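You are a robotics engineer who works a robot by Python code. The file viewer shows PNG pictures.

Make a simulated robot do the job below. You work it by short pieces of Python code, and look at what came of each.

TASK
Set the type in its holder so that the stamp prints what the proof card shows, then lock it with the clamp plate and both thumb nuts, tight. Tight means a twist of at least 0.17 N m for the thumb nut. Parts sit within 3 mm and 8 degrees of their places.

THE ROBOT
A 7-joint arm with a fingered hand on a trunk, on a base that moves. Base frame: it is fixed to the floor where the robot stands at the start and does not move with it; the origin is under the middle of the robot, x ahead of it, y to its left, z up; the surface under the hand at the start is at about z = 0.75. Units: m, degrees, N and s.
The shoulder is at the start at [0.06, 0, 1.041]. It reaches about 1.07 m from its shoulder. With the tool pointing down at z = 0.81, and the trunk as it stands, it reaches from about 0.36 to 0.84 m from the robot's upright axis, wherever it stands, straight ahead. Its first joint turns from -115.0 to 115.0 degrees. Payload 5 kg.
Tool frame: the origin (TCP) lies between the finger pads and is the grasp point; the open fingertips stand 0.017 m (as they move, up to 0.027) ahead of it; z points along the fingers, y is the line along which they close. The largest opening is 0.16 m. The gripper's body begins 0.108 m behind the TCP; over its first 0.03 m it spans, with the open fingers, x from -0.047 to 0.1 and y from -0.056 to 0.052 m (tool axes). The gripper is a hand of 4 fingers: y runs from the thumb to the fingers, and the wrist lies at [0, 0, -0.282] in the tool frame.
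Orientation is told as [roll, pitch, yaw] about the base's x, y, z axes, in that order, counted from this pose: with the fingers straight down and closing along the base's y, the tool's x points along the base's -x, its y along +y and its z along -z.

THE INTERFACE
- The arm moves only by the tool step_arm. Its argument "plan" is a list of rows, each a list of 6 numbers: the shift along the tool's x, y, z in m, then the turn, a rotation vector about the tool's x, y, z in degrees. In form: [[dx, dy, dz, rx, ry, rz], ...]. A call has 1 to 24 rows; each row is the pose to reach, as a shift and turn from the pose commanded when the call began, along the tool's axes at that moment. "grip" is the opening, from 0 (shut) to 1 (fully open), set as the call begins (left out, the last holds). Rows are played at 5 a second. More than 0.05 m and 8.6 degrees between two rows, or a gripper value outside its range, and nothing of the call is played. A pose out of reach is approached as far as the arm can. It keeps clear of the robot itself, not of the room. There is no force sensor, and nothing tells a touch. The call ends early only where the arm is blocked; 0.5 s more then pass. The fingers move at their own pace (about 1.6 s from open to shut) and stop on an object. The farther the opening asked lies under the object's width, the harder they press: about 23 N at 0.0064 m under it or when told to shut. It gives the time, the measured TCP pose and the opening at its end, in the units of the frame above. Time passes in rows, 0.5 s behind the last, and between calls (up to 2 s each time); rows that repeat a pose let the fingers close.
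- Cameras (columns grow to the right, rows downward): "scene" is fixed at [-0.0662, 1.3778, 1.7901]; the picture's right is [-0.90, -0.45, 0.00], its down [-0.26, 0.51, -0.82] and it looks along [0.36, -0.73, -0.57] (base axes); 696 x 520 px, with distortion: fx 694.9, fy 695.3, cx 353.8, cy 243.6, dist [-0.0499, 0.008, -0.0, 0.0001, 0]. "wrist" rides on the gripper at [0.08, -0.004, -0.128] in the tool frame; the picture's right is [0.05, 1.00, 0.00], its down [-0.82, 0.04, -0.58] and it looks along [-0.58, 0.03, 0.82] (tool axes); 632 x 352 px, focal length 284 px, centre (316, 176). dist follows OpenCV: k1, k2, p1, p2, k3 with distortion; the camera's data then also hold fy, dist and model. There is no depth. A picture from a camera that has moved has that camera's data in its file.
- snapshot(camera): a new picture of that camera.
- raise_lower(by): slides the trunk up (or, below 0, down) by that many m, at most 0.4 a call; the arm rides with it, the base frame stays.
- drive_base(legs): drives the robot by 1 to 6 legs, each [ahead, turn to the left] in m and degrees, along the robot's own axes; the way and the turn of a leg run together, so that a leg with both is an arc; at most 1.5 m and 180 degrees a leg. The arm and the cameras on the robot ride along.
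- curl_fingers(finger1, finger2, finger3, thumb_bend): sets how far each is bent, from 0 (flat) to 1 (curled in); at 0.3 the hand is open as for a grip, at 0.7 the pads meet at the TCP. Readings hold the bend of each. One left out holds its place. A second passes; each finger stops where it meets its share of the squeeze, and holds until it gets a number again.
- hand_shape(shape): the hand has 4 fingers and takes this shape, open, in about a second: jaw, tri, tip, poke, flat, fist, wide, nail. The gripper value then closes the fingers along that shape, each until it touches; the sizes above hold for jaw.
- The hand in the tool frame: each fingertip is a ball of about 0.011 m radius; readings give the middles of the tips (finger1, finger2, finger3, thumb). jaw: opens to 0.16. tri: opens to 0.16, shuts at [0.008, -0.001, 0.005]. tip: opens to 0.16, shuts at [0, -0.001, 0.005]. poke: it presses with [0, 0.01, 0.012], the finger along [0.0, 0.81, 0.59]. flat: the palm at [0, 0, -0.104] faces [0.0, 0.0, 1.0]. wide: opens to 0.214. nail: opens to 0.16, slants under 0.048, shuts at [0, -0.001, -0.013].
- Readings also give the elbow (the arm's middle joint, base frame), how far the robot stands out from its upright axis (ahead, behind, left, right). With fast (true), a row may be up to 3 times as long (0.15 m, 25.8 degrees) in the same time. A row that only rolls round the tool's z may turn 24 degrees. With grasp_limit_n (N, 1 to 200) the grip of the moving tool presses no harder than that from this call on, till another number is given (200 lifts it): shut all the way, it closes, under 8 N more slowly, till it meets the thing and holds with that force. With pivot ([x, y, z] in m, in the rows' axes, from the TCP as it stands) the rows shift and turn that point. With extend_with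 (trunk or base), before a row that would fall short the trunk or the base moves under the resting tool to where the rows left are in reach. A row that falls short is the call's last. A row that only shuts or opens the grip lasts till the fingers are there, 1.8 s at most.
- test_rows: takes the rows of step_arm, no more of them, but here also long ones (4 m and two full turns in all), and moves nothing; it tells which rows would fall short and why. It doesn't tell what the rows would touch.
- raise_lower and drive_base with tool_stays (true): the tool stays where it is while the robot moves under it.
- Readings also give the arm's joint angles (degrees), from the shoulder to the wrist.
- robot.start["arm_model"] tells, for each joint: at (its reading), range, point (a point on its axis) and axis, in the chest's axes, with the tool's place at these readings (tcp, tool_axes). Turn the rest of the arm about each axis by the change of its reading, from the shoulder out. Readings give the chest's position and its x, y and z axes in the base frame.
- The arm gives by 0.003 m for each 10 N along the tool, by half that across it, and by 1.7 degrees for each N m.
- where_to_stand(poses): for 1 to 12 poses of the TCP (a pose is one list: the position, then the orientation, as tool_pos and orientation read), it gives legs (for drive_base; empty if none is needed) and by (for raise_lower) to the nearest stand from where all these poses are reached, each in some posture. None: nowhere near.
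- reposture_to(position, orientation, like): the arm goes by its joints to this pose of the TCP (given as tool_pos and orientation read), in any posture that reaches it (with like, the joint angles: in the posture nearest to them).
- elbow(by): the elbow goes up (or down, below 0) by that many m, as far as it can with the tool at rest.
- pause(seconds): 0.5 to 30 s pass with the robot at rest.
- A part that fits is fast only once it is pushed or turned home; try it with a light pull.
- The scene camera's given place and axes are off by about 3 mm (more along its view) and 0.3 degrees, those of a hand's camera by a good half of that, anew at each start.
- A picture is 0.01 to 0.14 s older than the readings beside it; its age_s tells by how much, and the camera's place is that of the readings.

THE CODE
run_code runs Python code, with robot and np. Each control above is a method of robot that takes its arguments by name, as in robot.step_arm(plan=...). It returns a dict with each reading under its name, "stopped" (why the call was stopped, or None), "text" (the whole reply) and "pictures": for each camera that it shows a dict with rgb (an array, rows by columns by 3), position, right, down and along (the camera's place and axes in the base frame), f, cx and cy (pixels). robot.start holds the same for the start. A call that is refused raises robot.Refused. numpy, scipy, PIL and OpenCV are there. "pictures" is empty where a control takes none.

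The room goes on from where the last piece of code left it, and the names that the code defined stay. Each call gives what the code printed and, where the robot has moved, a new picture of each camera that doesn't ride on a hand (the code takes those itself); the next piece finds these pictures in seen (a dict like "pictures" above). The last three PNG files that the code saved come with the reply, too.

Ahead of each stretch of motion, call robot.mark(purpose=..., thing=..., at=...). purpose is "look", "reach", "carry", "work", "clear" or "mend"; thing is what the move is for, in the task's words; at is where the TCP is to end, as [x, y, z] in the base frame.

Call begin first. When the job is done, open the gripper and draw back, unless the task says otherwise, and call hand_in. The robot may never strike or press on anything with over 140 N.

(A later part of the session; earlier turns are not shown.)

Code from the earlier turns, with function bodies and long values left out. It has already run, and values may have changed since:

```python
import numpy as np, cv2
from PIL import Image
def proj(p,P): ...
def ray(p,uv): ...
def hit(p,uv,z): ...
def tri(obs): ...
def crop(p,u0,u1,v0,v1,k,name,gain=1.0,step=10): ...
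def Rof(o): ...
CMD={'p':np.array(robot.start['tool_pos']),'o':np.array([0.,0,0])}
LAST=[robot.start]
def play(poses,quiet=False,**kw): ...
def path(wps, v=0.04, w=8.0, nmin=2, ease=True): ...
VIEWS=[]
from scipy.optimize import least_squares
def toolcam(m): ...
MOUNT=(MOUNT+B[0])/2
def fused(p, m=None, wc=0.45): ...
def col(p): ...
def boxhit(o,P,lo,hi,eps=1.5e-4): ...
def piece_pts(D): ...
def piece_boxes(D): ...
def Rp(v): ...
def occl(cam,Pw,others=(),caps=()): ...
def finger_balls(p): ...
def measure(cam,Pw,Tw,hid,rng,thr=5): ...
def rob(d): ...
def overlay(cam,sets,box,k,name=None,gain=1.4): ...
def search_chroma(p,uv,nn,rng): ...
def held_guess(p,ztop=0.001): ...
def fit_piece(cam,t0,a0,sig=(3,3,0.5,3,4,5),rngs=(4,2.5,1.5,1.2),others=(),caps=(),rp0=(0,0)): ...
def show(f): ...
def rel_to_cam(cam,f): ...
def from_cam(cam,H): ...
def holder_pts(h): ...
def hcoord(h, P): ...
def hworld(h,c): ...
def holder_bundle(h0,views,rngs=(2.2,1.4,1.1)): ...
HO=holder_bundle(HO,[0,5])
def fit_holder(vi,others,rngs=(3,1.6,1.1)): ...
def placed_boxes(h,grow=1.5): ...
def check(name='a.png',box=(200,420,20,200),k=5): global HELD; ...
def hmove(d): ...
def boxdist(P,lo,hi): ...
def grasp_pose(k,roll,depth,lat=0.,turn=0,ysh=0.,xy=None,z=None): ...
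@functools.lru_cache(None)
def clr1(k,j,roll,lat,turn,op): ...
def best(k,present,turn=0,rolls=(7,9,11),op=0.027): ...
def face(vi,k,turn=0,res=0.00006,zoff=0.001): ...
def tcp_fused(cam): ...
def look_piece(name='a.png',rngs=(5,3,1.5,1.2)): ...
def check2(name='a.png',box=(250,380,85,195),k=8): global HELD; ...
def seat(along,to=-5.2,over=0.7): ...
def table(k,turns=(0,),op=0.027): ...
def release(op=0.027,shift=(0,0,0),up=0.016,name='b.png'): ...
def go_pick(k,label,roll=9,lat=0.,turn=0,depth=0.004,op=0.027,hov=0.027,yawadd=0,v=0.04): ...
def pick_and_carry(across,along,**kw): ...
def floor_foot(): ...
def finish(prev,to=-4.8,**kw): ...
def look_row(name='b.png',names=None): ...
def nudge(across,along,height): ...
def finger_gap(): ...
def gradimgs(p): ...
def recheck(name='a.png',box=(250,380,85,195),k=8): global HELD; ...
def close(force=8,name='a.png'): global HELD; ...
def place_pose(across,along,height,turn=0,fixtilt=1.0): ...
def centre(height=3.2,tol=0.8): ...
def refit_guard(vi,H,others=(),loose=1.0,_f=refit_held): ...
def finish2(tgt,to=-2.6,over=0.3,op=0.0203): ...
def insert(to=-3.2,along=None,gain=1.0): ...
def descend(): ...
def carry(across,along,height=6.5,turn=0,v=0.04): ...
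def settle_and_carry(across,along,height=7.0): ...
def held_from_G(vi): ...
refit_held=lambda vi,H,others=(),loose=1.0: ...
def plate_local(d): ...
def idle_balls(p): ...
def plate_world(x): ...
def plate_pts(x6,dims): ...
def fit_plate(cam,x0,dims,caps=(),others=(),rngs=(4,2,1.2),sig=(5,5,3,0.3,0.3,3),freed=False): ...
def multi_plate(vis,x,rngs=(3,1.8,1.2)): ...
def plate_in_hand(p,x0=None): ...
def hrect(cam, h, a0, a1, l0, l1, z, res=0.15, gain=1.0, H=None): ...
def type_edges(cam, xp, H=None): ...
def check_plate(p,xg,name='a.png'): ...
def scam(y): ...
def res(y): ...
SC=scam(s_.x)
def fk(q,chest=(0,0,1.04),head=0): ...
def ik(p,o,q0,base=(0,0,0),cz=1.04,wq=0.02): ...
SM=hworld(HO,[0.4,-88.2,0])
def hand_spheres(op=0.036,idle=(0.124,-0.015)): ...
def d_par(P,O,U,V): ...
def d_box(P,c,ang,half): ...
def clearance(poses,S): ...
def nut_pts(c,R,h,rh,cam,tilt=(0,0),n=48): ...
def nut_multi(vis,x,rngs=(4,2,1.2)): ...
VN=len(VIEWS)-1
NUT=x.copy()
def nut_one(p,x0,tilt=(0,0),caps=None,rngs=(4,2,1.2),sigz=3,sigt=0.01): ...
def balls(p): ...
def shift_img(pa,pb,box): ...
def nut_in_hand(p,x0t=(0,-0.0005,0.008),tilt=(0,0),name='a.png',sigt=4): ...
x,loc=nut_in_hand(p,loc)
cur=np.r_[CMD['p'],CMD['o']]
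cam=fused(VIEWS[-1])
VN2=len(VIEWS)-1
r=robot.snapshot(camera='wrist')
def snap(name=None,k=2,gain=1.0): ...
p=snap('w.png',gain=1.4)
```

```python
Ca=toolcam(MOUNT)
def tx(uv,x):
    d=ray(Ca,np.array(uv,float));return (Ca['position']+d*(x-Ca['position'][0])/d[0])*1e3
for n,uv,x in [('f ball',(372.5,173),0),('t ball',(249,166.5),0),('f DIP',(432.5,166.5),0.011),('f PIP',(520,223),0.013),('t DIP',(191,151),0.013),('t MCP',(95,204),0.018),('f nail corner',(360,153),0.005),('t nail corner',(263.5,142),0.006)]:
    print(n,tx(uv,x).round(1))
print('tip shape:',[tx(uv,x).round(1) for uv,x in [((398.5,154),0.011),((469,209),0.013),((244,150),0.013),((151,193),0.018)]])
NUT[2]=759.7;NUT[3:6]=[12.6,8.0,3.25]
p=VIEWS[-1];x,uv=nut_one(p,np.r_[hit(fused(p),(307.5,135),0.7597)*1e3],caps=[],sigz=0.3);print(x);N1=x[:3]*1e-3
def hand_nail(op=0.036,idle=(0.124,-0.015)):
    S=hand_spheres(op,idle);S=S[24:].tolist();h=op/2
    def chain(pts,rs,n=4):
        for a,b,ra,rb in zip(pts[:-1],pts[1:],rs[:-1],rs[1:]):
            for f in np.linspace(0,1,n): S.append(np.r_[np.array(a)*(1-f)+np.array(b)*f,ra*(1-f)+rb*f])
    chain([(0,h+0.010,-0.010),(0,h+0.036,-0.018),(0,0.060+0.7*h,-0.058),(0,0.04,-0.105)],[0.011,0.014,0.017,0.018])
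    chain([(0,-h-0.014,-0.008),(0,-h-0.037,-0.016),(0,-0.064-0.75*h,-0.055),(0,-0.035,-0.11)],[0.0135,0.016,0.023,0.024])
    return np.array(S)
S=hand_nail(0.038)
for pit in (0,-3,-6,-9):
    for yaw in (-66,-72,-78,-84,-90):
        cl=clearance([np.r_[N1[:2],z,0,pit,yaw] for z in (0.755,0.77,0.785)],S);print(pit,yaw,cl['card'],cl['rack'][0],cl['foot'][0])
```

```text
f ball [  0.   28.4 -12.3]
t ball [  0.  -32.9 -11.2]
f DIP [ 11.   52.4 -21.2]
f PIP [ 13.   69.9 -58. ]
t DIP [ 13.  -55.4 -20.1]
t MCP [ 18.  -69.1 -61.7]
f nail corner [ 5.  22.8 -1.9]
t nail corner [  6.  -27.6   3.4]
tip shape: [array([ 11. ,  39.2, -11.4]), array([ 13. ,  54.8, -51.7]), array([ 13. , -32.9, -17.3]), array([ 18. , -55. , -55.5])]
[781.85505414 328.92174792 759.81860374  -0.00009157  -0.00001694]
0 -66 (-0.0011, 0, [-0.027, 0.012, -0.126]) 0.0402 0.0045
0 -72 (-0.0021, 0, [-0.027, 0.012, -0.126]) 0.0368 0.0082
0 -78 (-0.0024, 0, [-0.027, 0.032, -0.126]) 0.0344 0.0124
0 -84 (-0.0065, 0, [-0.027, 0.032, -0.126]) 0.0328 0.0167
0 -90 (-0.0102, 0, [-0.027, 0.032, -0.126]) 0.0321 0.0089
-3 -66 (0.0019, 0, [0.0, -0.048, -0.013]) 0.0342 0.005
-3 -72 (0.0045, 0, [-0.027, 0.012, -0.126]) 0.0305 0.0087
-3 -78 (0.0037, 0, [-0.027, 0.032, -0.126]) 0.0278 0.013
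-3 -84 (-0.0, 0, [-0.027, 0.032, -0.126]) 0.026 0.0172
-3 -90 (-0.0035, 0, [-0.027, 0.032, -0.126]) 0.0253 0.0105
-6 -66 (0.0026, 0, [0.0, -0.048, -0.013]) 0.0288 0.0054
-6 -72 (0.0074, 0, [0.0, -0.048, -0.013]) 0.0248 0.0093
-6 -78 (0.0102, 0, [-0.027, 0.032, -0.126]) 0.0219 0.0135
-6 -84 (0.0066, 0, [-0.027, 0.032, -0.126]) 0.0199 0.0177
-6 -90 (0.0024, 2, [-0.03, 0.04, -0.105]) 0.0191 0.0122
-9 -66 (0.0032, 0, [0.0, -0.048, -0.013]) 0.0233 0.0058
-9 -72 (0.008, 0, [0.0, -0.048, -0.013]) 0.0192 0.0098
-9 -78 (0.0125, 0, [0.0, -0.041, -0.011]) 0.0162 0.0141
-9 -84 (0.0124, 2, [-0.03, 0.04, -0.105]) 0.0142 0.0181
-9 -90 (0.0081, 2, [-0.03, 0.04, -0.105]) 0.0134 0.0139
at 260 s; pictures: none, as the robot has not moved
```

```python
def finger_balls(p):
    Rt=Rof(p['ori']);out=[];nail=p['tips'][1][2]<-0.004
    F=((p['tips'][1],0.0105,[0,0.024,-0.009],[0,0.042,-0.046]),(p['tips'][3],0.013,[0,-0.0225,-0.009],[0,-0.036,-0.050])) if nail else ((p['tips'][1],0.0108,[0,0.020,-0.017],[0,0.034,-0.058]),(p['tips'][3],0.0132,[0,-0.010,-0.021],[0,-0.033,-0.057]))
    for tip,rad,d1,d2 in F:
        for f in np.linspace(0,1,4): out.append((p['tool_pos']+Rt@(tip+f*np.array(d1)),rad+0.004*f*f))
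        for f in np.linspace(0.25,1,5): out.append((p['tool_pos']+Rt@(tip+np.array(d1)*(1-f)+f*np.array(d2)),rad+0.005))
    return out
o1=[-1,-7.5,-79];off=Rof(o1)@np.array([0,-0.002,-0.003])
tgt=np.r_[N1[:2]-off[:2]-[0.0008,0.0016],0.757,o1]
ps=path([tgt],v=0.009);print(clearance(ps,hand_nail(0.038)))
r=play(ps)
p=snap('w.png',gain=1.4)
x,uv=nut_one(p,NUT*0+np.r_[N1*1e3,0,0,0],sigz=0.5);f,t=balls(p);tc,Rt=tcp_fused(fused(p));print('nut',x.round(1),'finger',f.round(1),'thumb',t.round(1),'nut mid in tool',(Rt.T@(x[:3]-[0,0,4]-tc*1e3)).round(1))
overlay(fused(p),[(uv,(255,0,0))],(240,400,120,210),6,'a.png',gain=1.8);
```

```text
{'card': (0.0113, 4, [-0.027, 0.012, -0.126]), 'strut': (0.0932, 4, [-0.027, 0.012, -0.126]), 'foot': (0.0146, 4, [0.0, -0.048, -0.013]), 'rack': (0.0183, 2, [0.085, 0.004, -0.121]), 'wall': (0.1152, 0, [-0.03, 0.124, -0.015])}
t 261.0 pos [0.7823, 0.3274, 0.7562] ori [-0.9, -7.5, -79.1] open 0.0363 stop None | cmd [0.783  0.3273 0.757 ] [ -1.   -7.5 -79. ]
   tips [[0.0298, 0.1226, -0.013], [0.0002, 0.0278, -0.0119], [-0.0298, 0.125, -0.0152], [0.0, -0.0305, -0.0139]] J [27.1, 65.4, -18.8, 52.0, -11.4, 78.2, -18.3]
nut [781.1 327.  760.5  -0.   -0. ] finger [809.5 334.8 768. ] thumb [752.3 324.  770.9] nut mid in tool [-0.6 -1.3  0.3]
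at 261 s; pictures: scene, w.png, a.png
```

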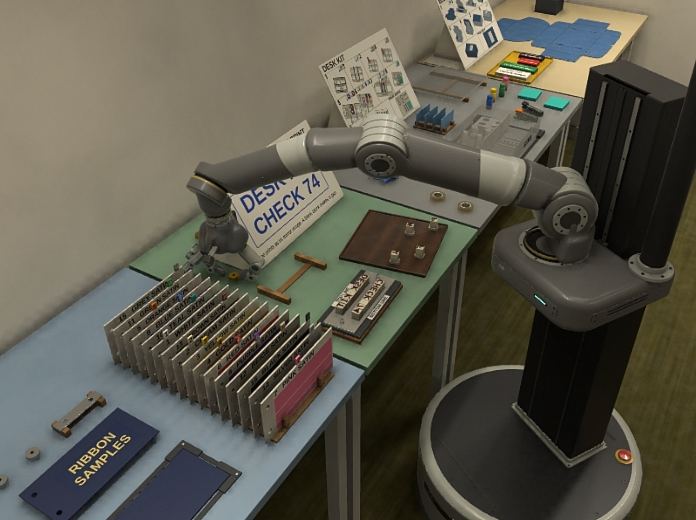

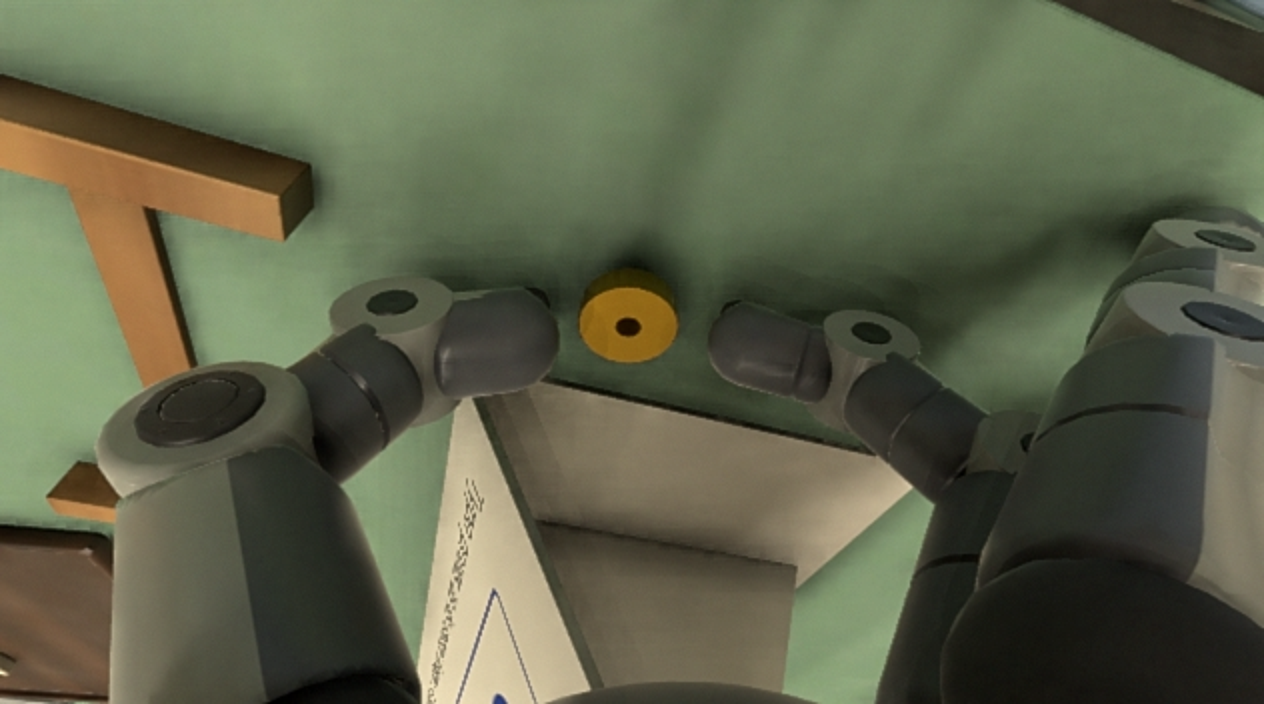

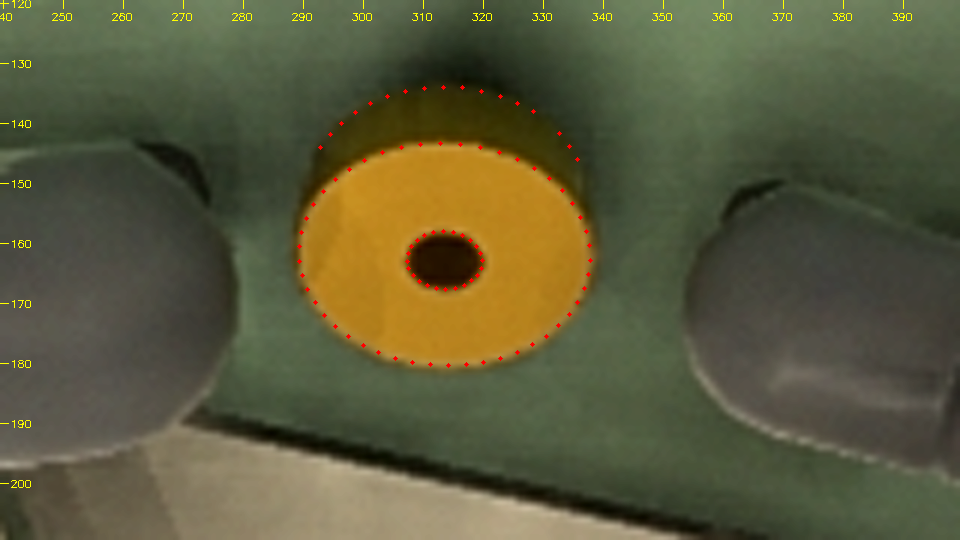

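```python
pa=VIEWS[-1];R=Rof(CMD['o'])
o1=[1.3,-6.5,-79]
d=-0.0013*R[:,0]-0.001*R[:,1];d[2]=-0.0055
ps=path([np.r_[CMD['p']+d,o1]],v=0.003);print(clearance(ps,hand_nail(0.038)))
r=play(ps)
p=snap('w.png',gain=1.4)
x,uv=nut_one(p,np.r_[x[:3],0,0,0],sigz=0.5,rngs=(5,2.5,1.2));f,t=balls(p);tc,Rt=tcp_fused(fused(p));print('nut',x.round(1),'finger',f.round(1),'thumb',t.round(1),'nut top in tool',(Rt.T@(x[:3]-tc*1e3)).round(1))
print('thumb shift px',shift_img(pa,p,(180,215,142,162)),'finger',shift_img(pa,p,(422,450,158,176)),'idle',shift_img(pa,p,(595,630,110,130)))
overlay(fused(p),[(uv,(255,0,0))],(240,400,120,210),6,'a.png',gain=1.8);
```

```text
{'card': (0.007, 1, [-0.027, 0.032, -0.126]), 'strut': (0.0904, 1, [-0.027, 0.032, -0.126]), 'foot': (0.0095, 1, [0.0, -0.048, -0.013]), 'rack': (0.022, 0, [0.085, 0.004, -0.121]), 'wall': (0.116, 0, [-0.03, 0.124, -0.015])}
t 262.0 pos [0.7821, 0.3265, 0.7515] ori [1.5, -6.6, -79.0] open 0.0363 stop None | cmd [0.7823 0.3259 0.7515] [  1.3  -6.5 -79. ]
   tips [[0.0298, 0.1226, -0.013], [0.0002, 0.0278, -0.0119], [-0.0298, 0.125, -0.0152], [0.0, -0.0305, -0.0139]] J [27.0, 63.1, -18.0, 57.4, -9.0, 71.4, -16.8]
nut [781.6 328.2 761.1  -0.   -0. ] finger [808.5 334.  763.9] thumb [751.2 322.7 764.4] nut top in tool [-0.   0.3 -9.7]
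thumb shift px [ 0.15 -0.12] finger [ 0.02 -0.05] idle [-0.12 -0.05]
at 262 s; pictures: scene, w.png, a.png
```

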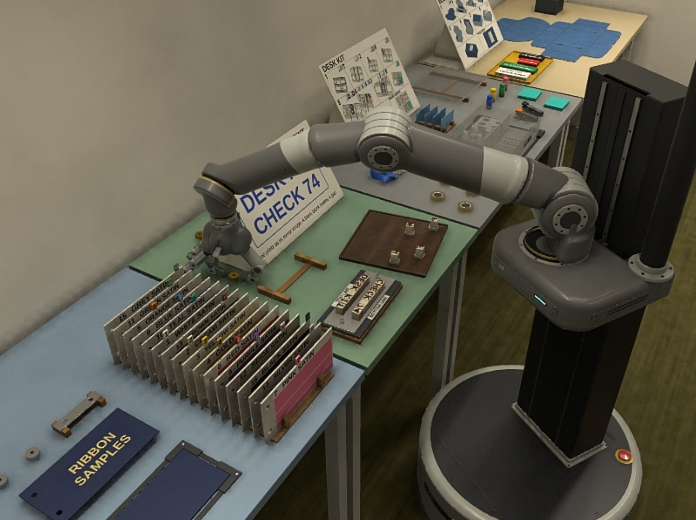

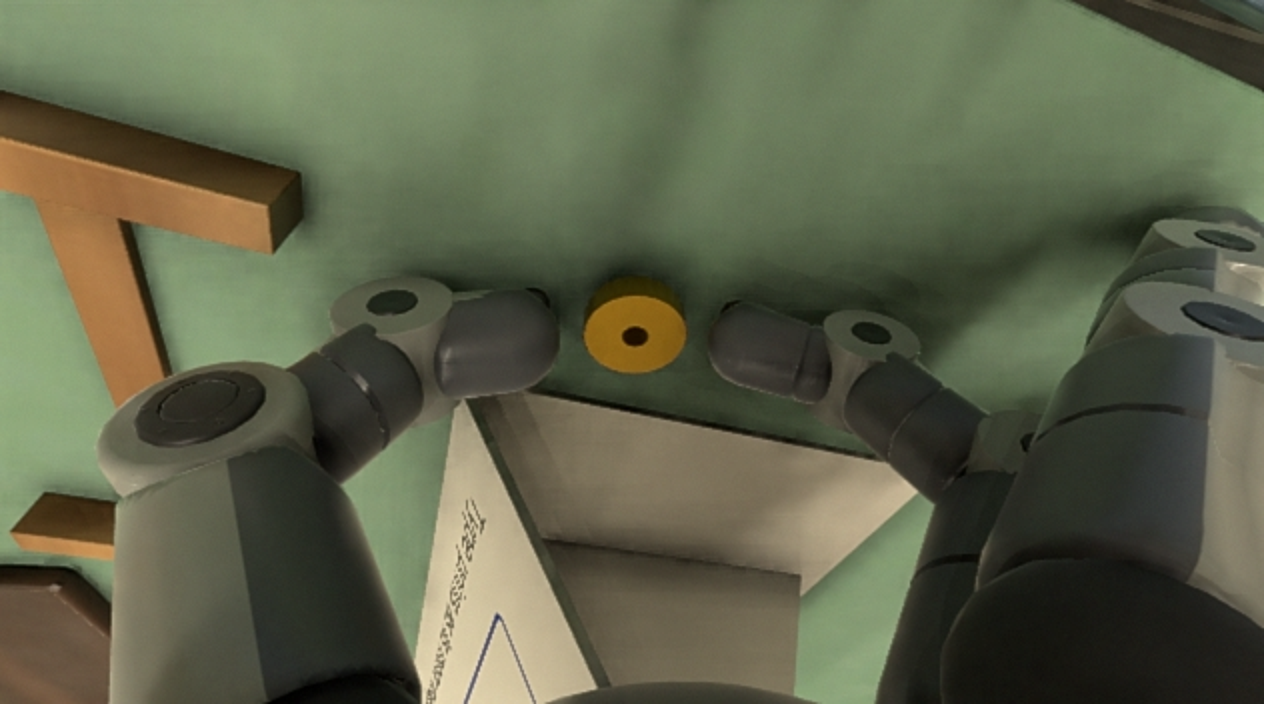

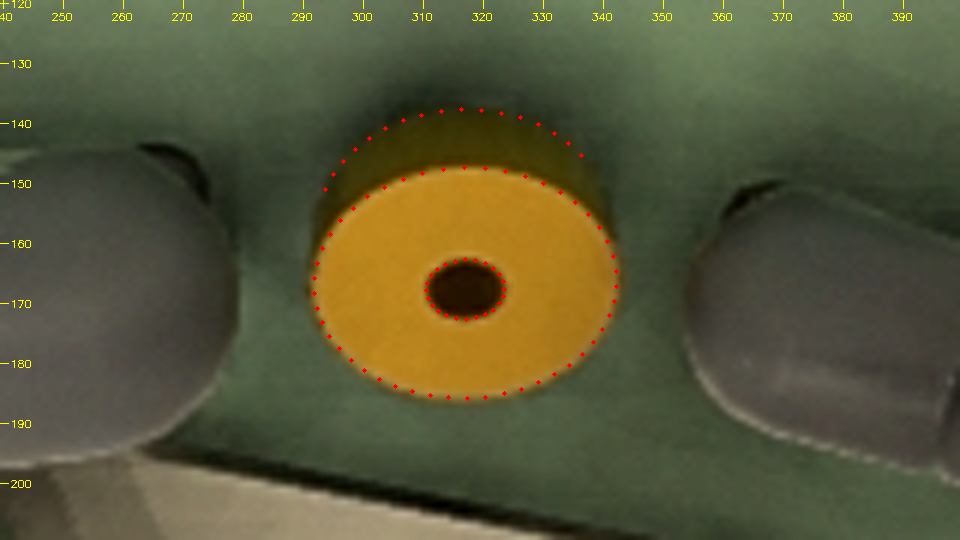

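```python
R=Rof(CMD['o']);d=0.0007*R[:,0]+0.0003*R[:,1];d[2]=-0.001
g=np.r_[CMD['p']+d,0.8,-6.5,-79]
r=play([g],quiet=True)
r=play([g],grip=0.0,grasp_limit_n=5)
p0=snap()
robot.mark(purpose='carry',thing='thumb nut',at=[float(SM[0]),float(SM[1]),0.785])
r=play([g+[0,0.0006*k,0.008*k,0,0,0] for k in (1,2,3)])
p=snap('w.png',gain=1.4)
Image.fromarray(np.vstack([crop(q,240,400,120,210,6,None,gain=1.8) for q in (p0,p)])).save('a.png')
```

```text
t 264.5 pos [0.7836, 0.3273, 0.7504] ori [1.2, -6.5, -78.9] open 0.0201 stop None | cmd [0.7825 0.3266 0.7505] [  0.8  -6.5 -79. ]
   tips [[0.0299, 0.1188, -0.0099], [0.0, 0.019, -0.0119], [-0.0301, 0.114, -0.0075], [-0.0001, -0.0243, -0.0143]] J [27.1, 63.4, -18.1, 56.9, -9.1, 71.7, -16.9]
t 265.6 pos [0.7829, 0.3287, 0.773] ori [0.8, -6.6, -79.0] open 0.0191 stop None | cmd [0.7825 0.3284 0.7745] [  0.8  -6.5 -79. ]
   tips [[0.0295, 0.1094, -0.0036], [0.0005, 0.0177, -0.0118], [-0.0294, 0.0997, 0.0021], [-0.0001, -0.0243, -0.0143]] J [26.8, 61.9, -18.4, 56.3, -10.3, 74.8, -17.9]
at 266 s; pictures: scene, w.png, a.png
```

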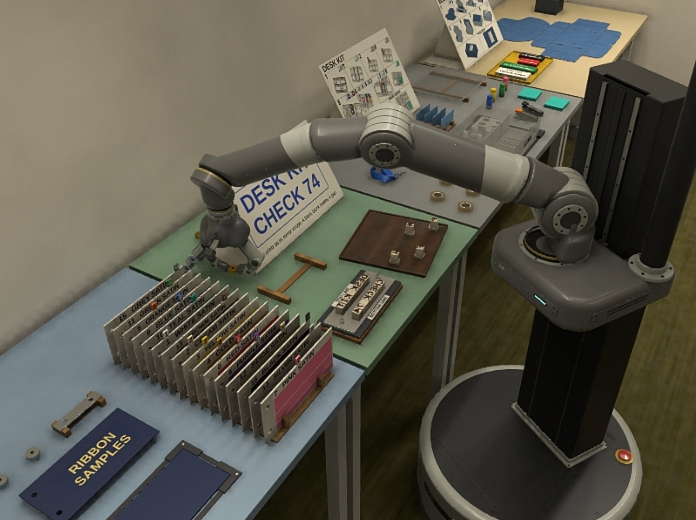

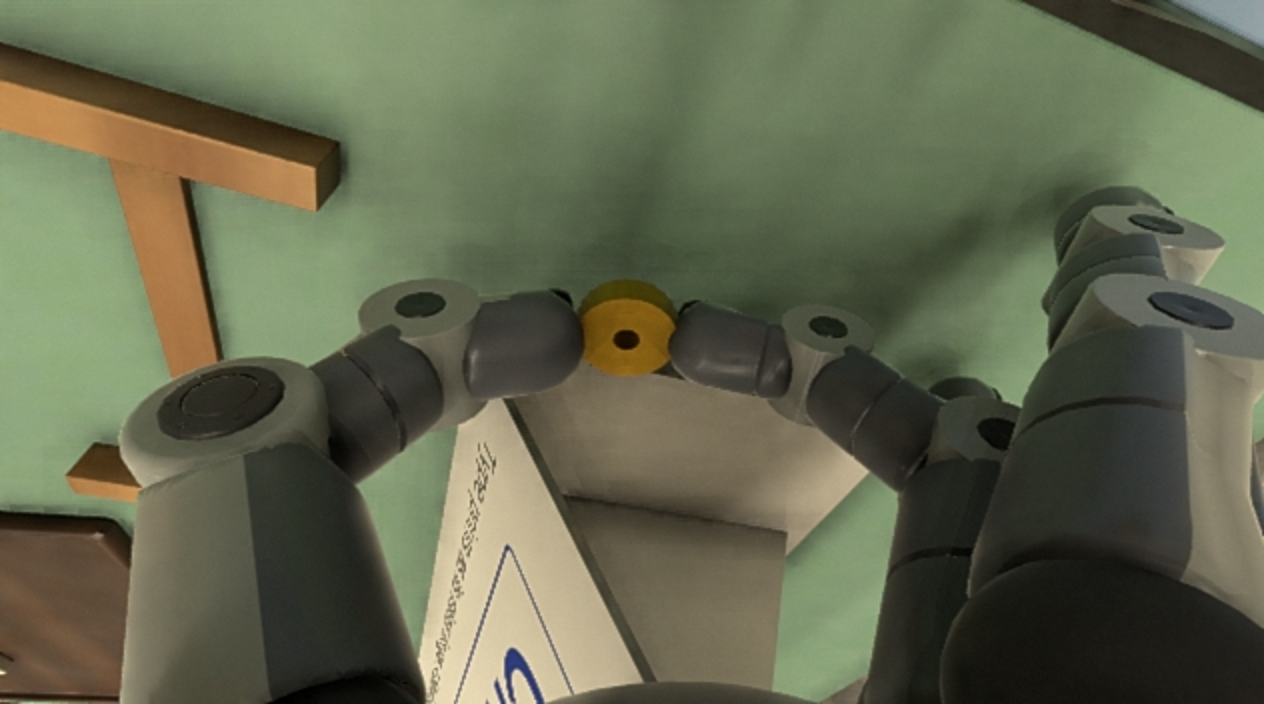

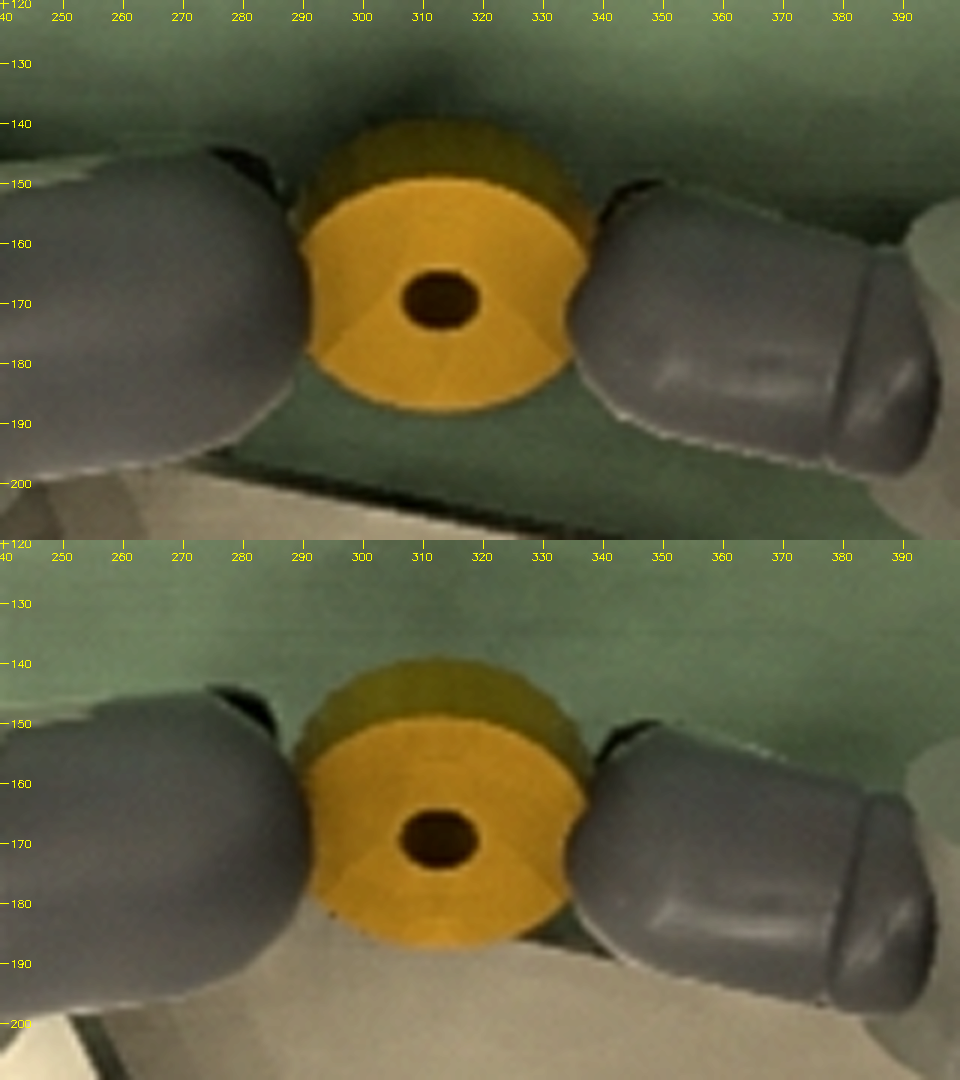

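```python
for i in range(VN-1,len(VIEWS)): print(i,VIEWS[i]['tool_pos'],VIEWS[i]['ori'],VIEWS[i]['tips'][1])
def nut_joint(groups,x0s,dims,rngs=(3,1.6,1.2),sig=0.6):
    # groups of views of a resting nut; shared height and size
    vis=[i for g in groups for i in g];gi=[k for k,g in enumerate(groups) for i in g];cams=[fused(VIEWS[i]) for i in vis]
    y=np.r_[759.8,dims,np.ravel(x0s),np.zeros(3*len(vis))];ng=len(groups)
    def cen(y,j): return np.r_[y[4+2*gi[j]:6+2*gi[j]],y[0]]+y[4+2*ng+3*j:7+2*ng+3*j]
    for rng in rngs:
        obs=[]
        for j,cam in enumerate(cams):
            P,T,hid=nut_pts(cen(y,j),*y[1:4],cam);obs.append(measure(cam,P,T,hid|occl(cam,P,(),finger_balls(VIEWS[vis[j]]) if vis[j]>140 and vis[j]!=VN2 else []),rng,thr=4))
        def res(y):
            out=[y[4+2*ng:]/sig]
            for j,(cam,(q,nn,ok)) in enumerate(zip(cams,obs)): out.append(0.7*rob(((proj(cam,nut_pts(cen(y,j),*y[1:4],cam)[0])-q)*nn).sum(1)[ok]/(0.25 if rng<2 else 1)))
            return np.concatenate(out)
        s=least_squares(res,y);y=s.x
    sd=np.sqrt(np.diag(np.linalg.inv(s.jac.T@s.jac)))
    print(y[:4+2*ng].round(2),sd[:2].round(2));print(y[4+2*ng:].reshape(-1,3).round(1).tolist())
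    return y
n=len(VIEWS)
y=nut_joint([[VN,VN+1,VN+2,VN+3],[VN+5,VN+6,VN+8,VN+9]],[[788.2,328.5],[781.6,328]],[12.6,8,3.25])
y=nut_joint([[135,136,VN,VN+1,VN+2,VN+3],[VN+5,VN+6,VN+8,VN+9]],[[788.6,328.7],[781.6,328]],[12.6,8,3.25])
```

```text
142 [0.481  0.3109 0.8585] [  1.  -2. -88.] [0.0007 0.0905 0.0065]
143 [0.7883 0.3331 0.7974] [  3.5  -7.9 -78.2] [-0.0002  0.0287  0.0055]
144 [0.7887 0.3305 0.7736] [  0.5  -9.  -77.7] [-0.0002  0.0287  0.0055]
145 [0.7876 0.3313 0.7709] [  0.5  -8.9 -77.8] [-0.0002  0.0287  0.0055]
146 [0.7876 0.3314 0.7694] [  0.5  -8.9 -77.8] [-0.0002  0.0287  0.0055]
147 [0.7876 0.3313 0.7689] [  0.4  -8.9 -77.8] [0.0005 0.0188 0.0047]
148 [0.7867 0.3333 0.7972] [  0.5  -8.9 -77.8] [0.0001 0.007  0.0075]
149 [0.7856 0.3347 0.7866] [  0.5  -8.9 -77.8] [-0.0001  0.0352 -0.008 ]
150 [0.7856 0.3347 0.7866] [  0.5  -8.9 -77.8] [-0.0001  0.0352 -0.008 ]
151 [0.7823 0.3274 0.7562] [ -0.9  -7.5 -79.1] [ 0.0002  0.0278 -0.0119]
152 [0.7821 0.3265 0.7515] [  1.5  -6.6 -79. ] [ 0.0002  0.0278 -0.0119]
153 [0.7836 0.3273 0.7504] [  1.2  -6.5 -78.9] [ 0.      0.019  -0.0119]
154 [0.7829 0.3287 0.773 ] [  0.8  -6.6 -79. ] [ 0.0005  0.0177 -0.0118]
[764.72  12.26   7.69   3.07 787.68 331.52 780.81 331.59] [1.99 0.2 ]
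[[0.2, -0.6, 0.2], [0.0, 0.4, -0.4], [-0.0, -0.1, -0.5], [-0.2, 0.3, 0.1], [0.3, 0.3, 0.1], [0.3, 0.7, -0.1], [-0.4, -0.8, 0.4], [-0.1, -0.2, 0.3]]
[762.43  12.47   7.86   3.14 788.11 329.8  781.2  329.95] [0.57 0.05]
[[-0.2, -0.2, -0.5], [-0.1, 0.0, -0.0], [0.3, -0.4, 0.0], [0.1, 0.4, -0.4], [0.0, -0.1, -0.4], [-0.1, 0.3, 0.2], [0.2, 0.3, -0.1], [0.3, 0.7, -0.1], [-0.5, -0.9, 0.7], [-0.0, -0.1, 0.6]]
at 266 s; pictures: none, as the robot has not moved
```

```python
ps_=[snap() for _ in range(6)];pH=dict(ps_[0]);pH['rgb']=np.mean([q['rgb'].astype(float) for q in ps_],0).round().astype(np.uint8);pH.pop('_col',None)
print([k for k in pH.keys()])
a=crop(pH,275,355,135,195,14,None,gain=2.2,step=5)
Image.fromarray(a).save('a.png')
b=np.hstack([crop(VIEWS[152],258,298,135,195,14,None,gain=2.2,step=5),crop(VIEWS[152],335,375,135,195,14,None,gain=2.2,step=5)])
Image.fromarray(b).save('b.png')
Image.fromarray(np.clip(ps_[0]['rgb']*1.4,0,255).astype(np.uint8)).resize((1264,704),Image.BICUBIC).save('w.png')
```

```text
['position', 'right', 'down', 'along', 'f', 'cx', 'cy', 'age_s', 'rgb', 'tool_pos', 'ori', 'tips', 'cmd', 'opening']
at 266 s; pictures: a.png, b.png, w.png
```

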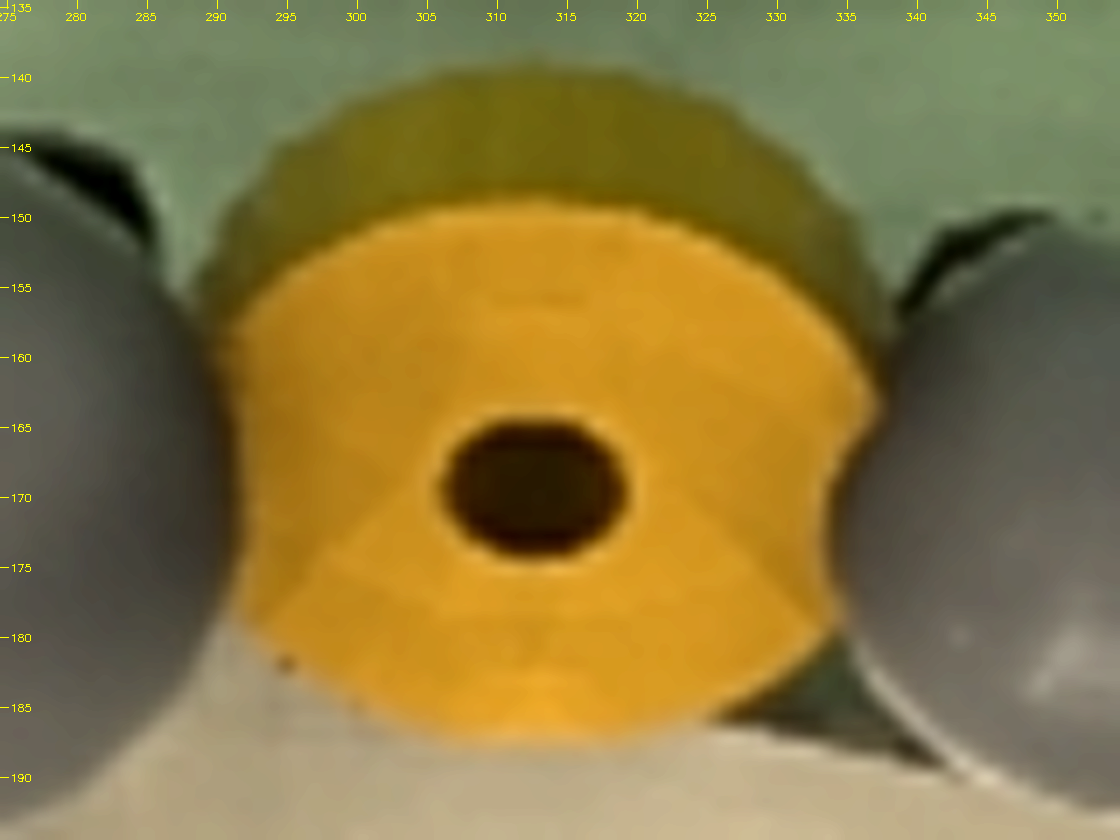

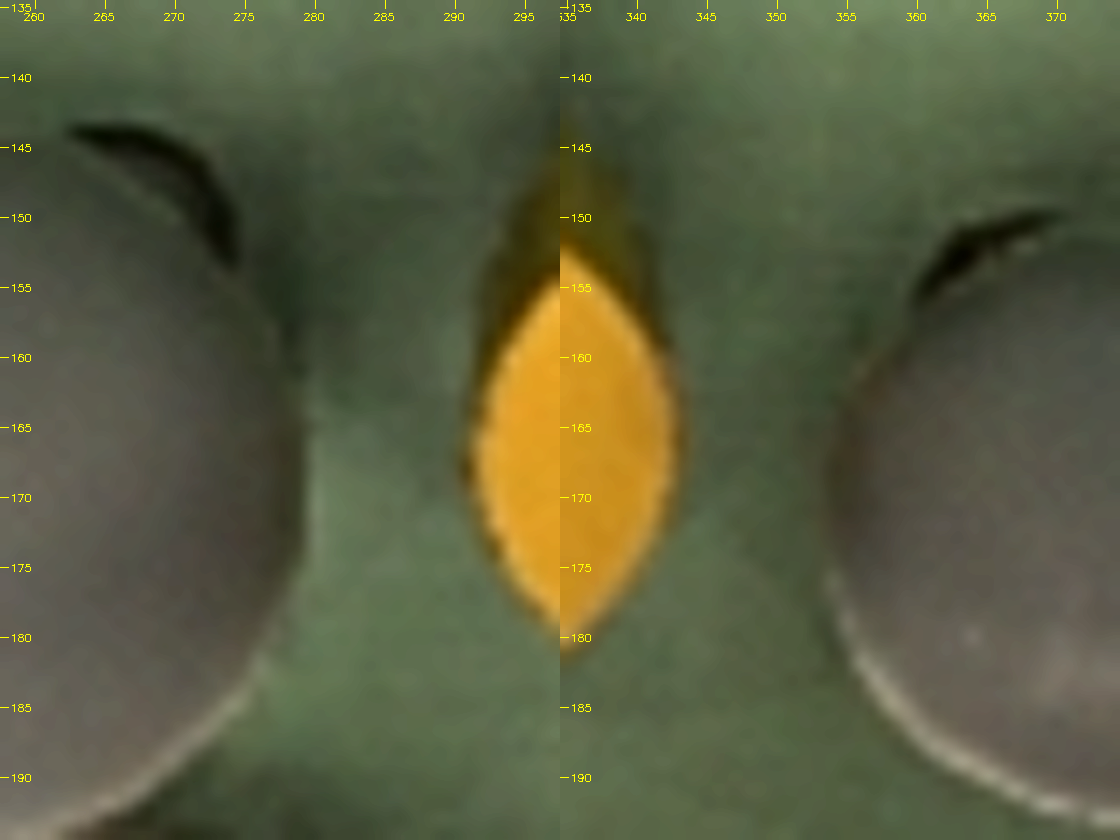

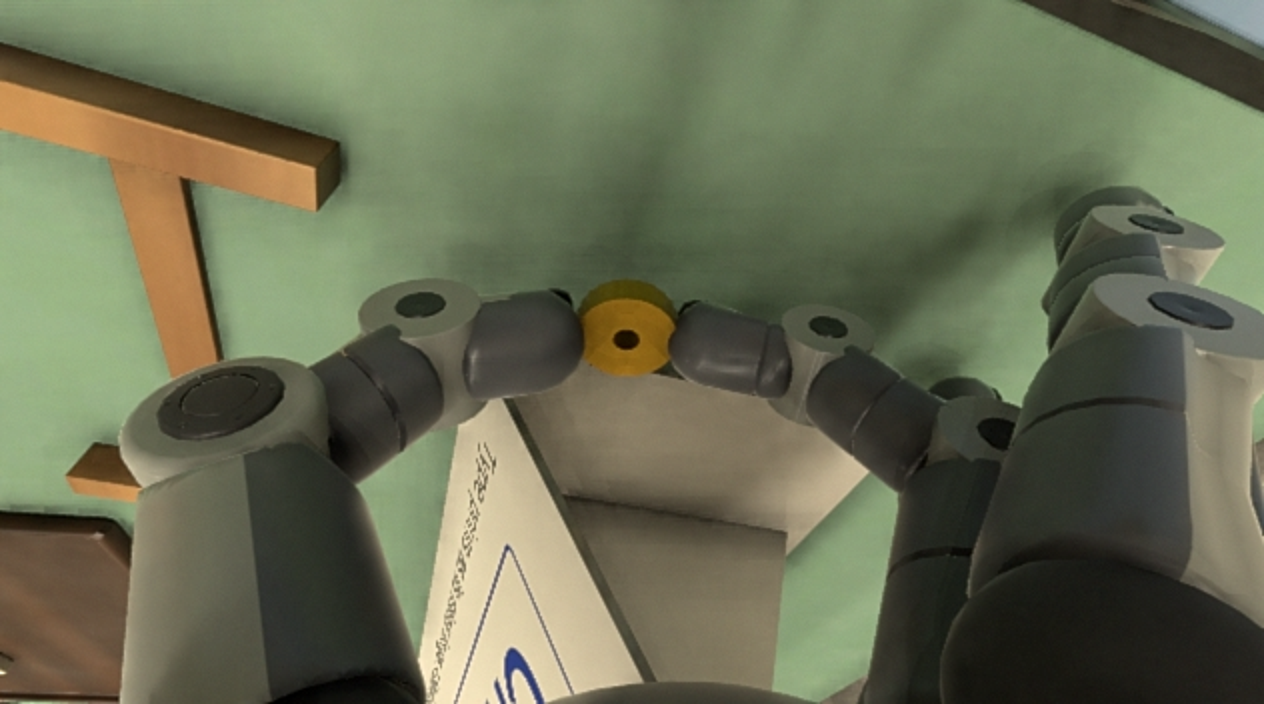

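```python
NUT[2:6]=[762.4,12.47,7.86,3.14]
def nut_in_hand(p,x0t=(0.001,-0.002,-0.012),tilt=(0,0),name='a.png',sigt=4):
    cam=fused(p);tc,Rt=tcp_fused(cam)
    x,uv=nut_one(p,(tc+Rt@np.array(x0t))*1e3,tilt=tilt,sigz=2,sigt=sigt,rngs=(4,2,1.2))
    loc=Rt.T@(x[:3]*1e-3-tc)
    print('nut',x.round(1),'holder',hcoord(HO,x[:3]*1e-3).round(1),'in tool',(loc*1e3).round(1),len(uv))
    if name: overlay(cam,[(uv,(255,0,0))],(220,410,90,210),5,name,gain=1.3)
    return x,loc
x,loc=nut_in_hand(VIEWS[-1],name=None)
o2=[0.8,-6.5,-72];R=Rof(o2)
tgt=np.r_[SM[:2]-(R@loc)[:2],0.806,o2]
ps=path([[0.765,0.332,0.80,0.8,-6.5,-78],[0.70,0.315,0.822,0.8,-6.5,-77],[0.56,0.222,0.826,0.8,-6.5,-73],np.r_[tgt[:2]+[0.03,0],0.816,o2],tgt],v=0.03)
print(clearance(ps,hand_nail(0.02,(0.10,0.002))),len(ps))
r=play(ps)
p=snap('w.png',gain=1.1)
x,loc=nut_in_hand(p,loc)
```

```text
nut [780.1 330.7 785.2   0.4  -1.9] holder [319.4  46.7  13.7] in tool [  0.6  -1.9 -12.2] 73
{'card': (-0.005, 4, [-0.03, 0.1, 0.002]), 'strut': (0.0919, 4, [-0.03, 0.087, -0.065]), 'foot': (0.036, 0, [-0.03, 0.1, 0.002]), 'rack': (0.0307, 0, [0.085, 0.004, -0.121]), 'wall': (0.1454, 0, [-0.03, 0.1, 0.002])} 15
t 269.0 pos [0.461, 0.2044, 0.8047] ori [0.8, -6.5, -72.3] open 0.0188 stop None | cmd [0.4605 0.2024 0.806 ] [  0.8  -6.5 -72. ]
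   tips [[0.0298, 0.1004, 0.0024], [0.0005, 0.0177, -0.0118], [-0.0294, 0.0997, 0.0021], [0.0006, -0.024, -0.0143]] J [16.5, 17.0, -22.7, 133.6, -8.9, 34.3, -10.1]
nut [458.6 205.5 817.1  -0.5  -2. ] holder [  0.9 -86.3  45.6] in tool [  0.7  -1.5 -12.2] 73
at 269 s; pictures: scene, w.png, a.png
```

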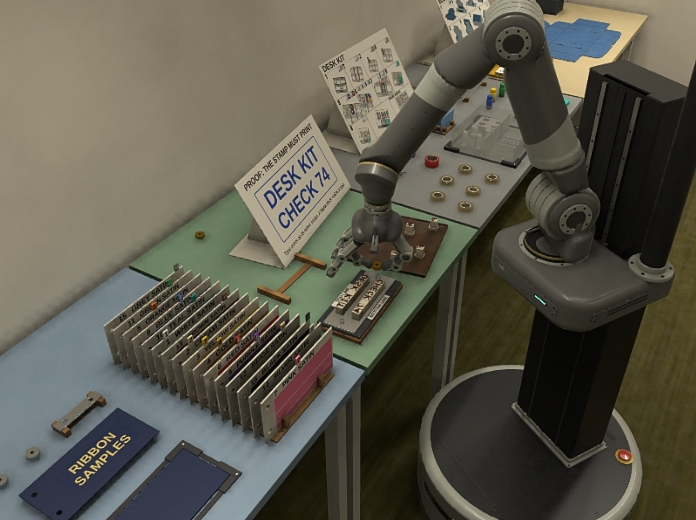

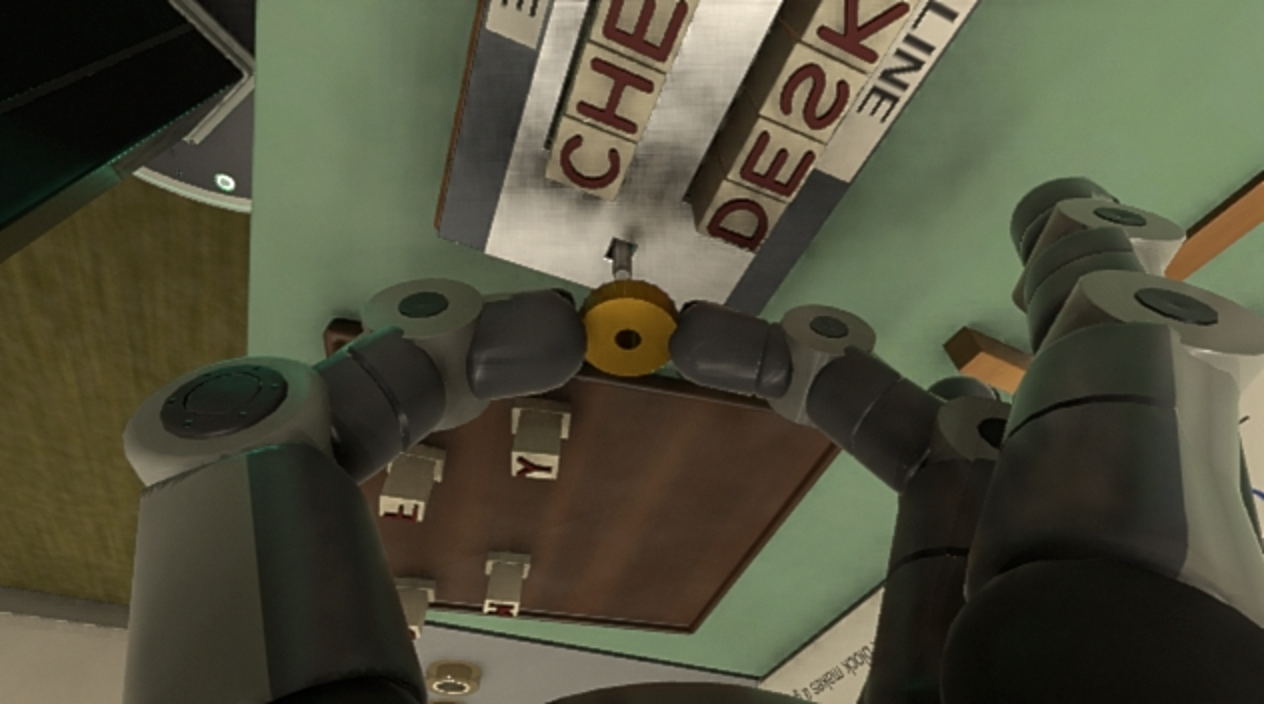

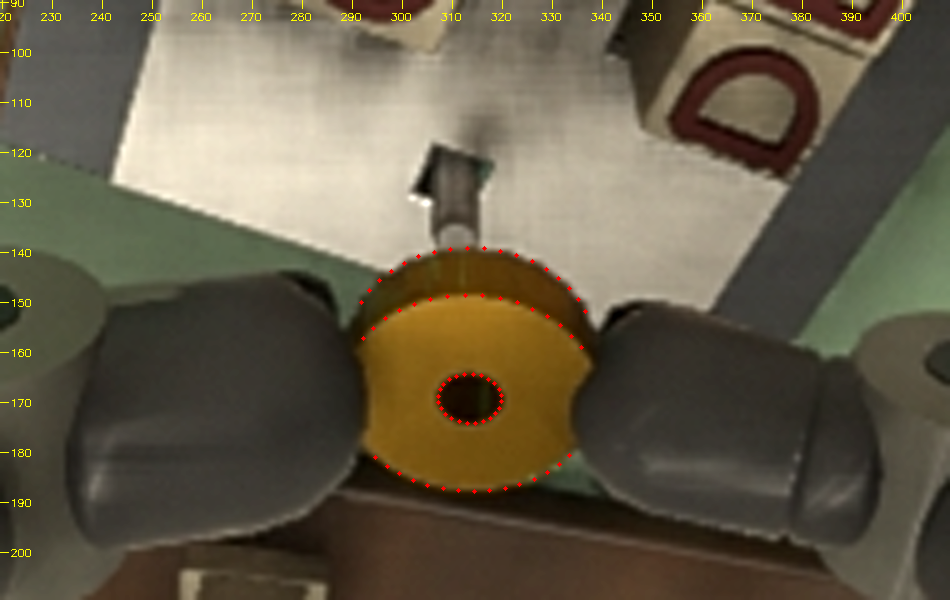

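```python
S3=seen['scene'];SC3=dict(SC);SC3['rgb']=S3['rgb']
crop(SC3,190,380,100,320,5,'a.png',gain=1.3)
crop(VIEWS[-1],440,632,60,352,4,'b.png',gain=1.3);
```

```text
at 269 s; pictures: a.png, b.png
```

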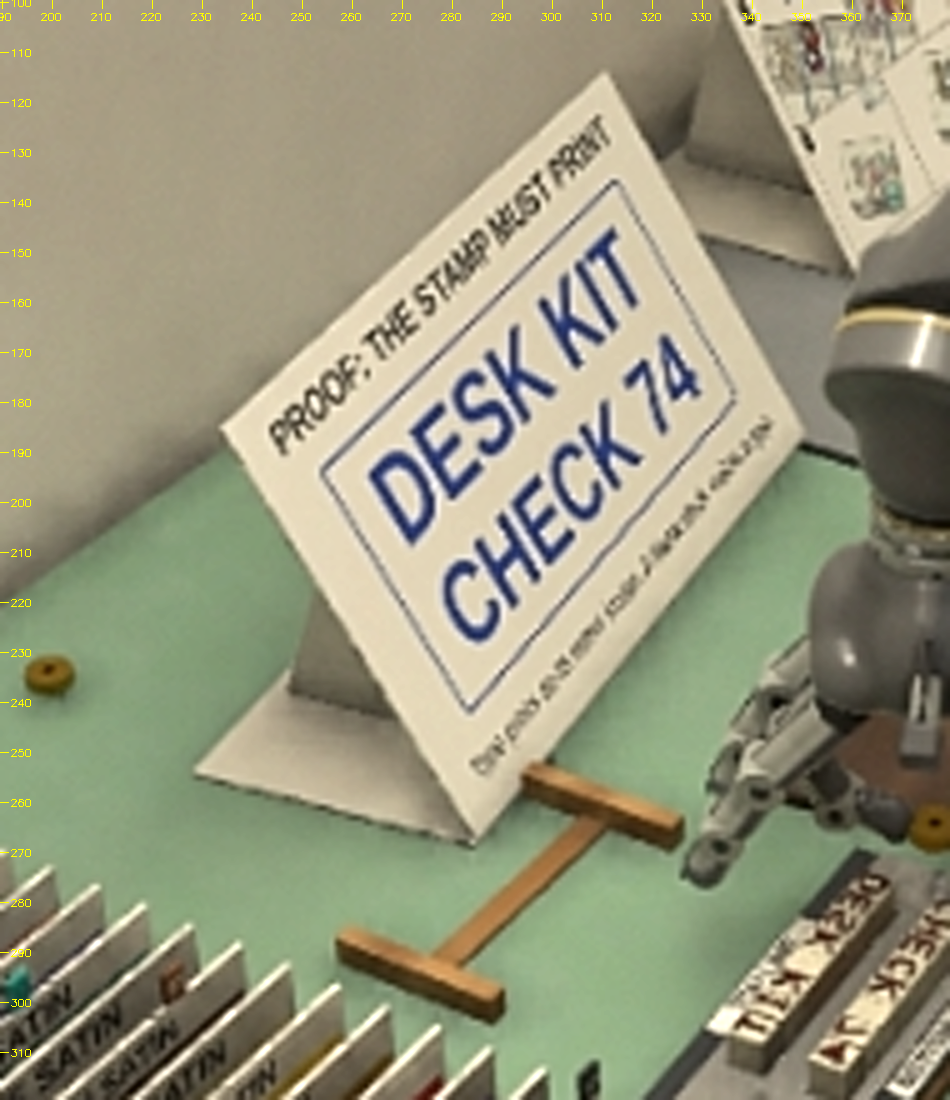

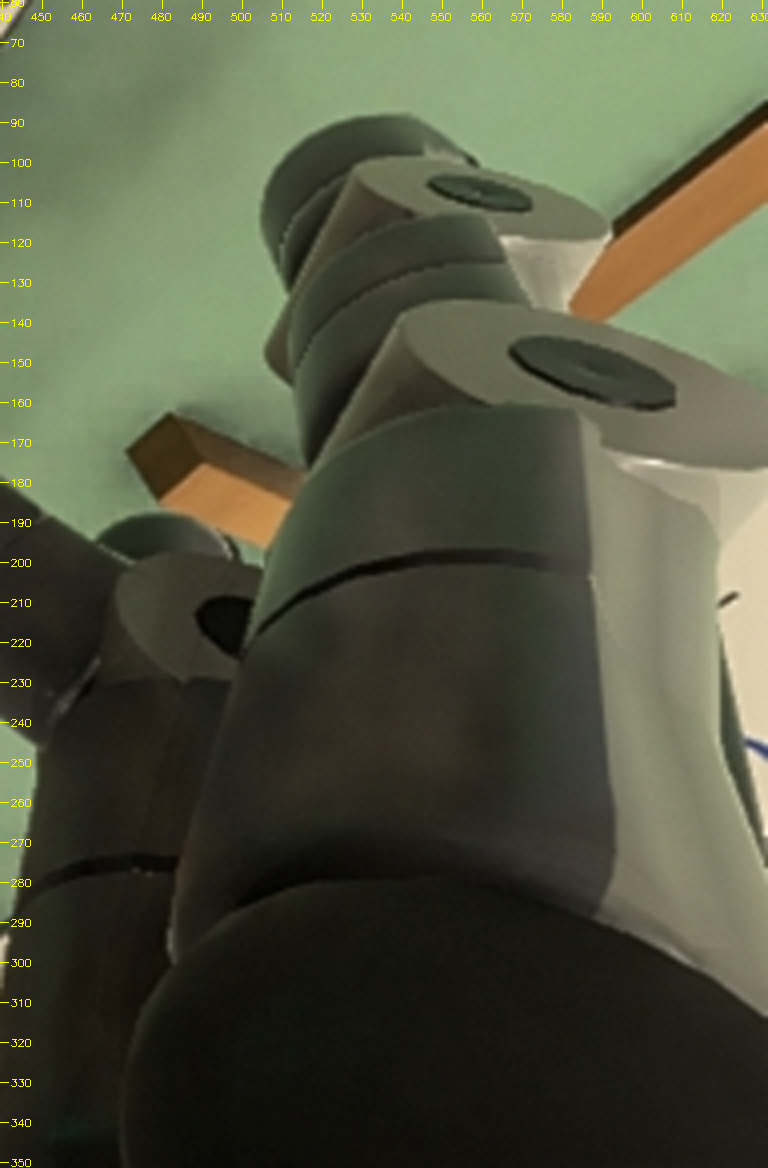

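```python
old={'bl':((255.5,273.5),0.754),'fb':((204.5,255),0.754),'tl':((206.5,187),0.962),'tr':((305.3,118.7),0.961)}
new={'bl':(284.3,268),'fb':(228.3,253.6),'tl':(233.7,185.3),'tr':(311,113.7)}
A=np.array([hit(SC,u,z) for u,z in old.values()]);B=np.array([hit(SC,new[k],old[k][1]) for k in old])
print(A.round(3));print(B.round(3));print((B-A).round(3),'br',hit(SC,(350.7,186),0.754))
a=A[:,:2]-A[:,:2].mean(0);b=B[:,:2]-B[:,:2].mean(0);ang=np.degrees(np.arctan2((a[:,0]*b[:,1]-a[:,1]*b[:,0]).sum(),(a*b).sum()))
R2=Rp([0,0,ang])[:2,:2];t2=B[:,:2].mean(0)-R2@A[:,:2].mean(0)
for n,c_ in [('foot centre',[0.808,0.081]),('front bottom mid',[0.728,0.085]),('top mid',[0.85,0.078]),('strut',[0.86,0.08])]:
    d=R2@c_+t2-c_;print(n,d.round(4),np.linalg.norm(d).round(4))
print(ang)
```

```text
[[ 0.741  0.295  0.754]
 [ 0.898  0.289  0.754]
 [ 0.861  0.288  0.962]
 [ 0.839 -0.135  0.961]]
[[ 0.69   0.245  0.754]
 [ 0.848  0.257  0.754]
 [ 0.809  0.253  0.962]
 [ 0.841 -0.17   0.961]]
[[-0.051 -0.05   0.   ]
 [-0.05  -0.032  0.   ]
 [-0.052 -0.035  0.   ]
 [ 0.002 -0.035  0.   ]] br [ 0.7210238  -0.17799052  0.754     ]
foot centre [-0.025  -0.0405] 0.0476
front bottom mid [-0.0249 -0.0505] 0.0563
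top mid [-0.0249 -0.0353] 0.0432
strut [-0.0253 -0.034 ] 0.0424
7.15182701600225
at 269 s; pictures: none, as the robot has not moved
```

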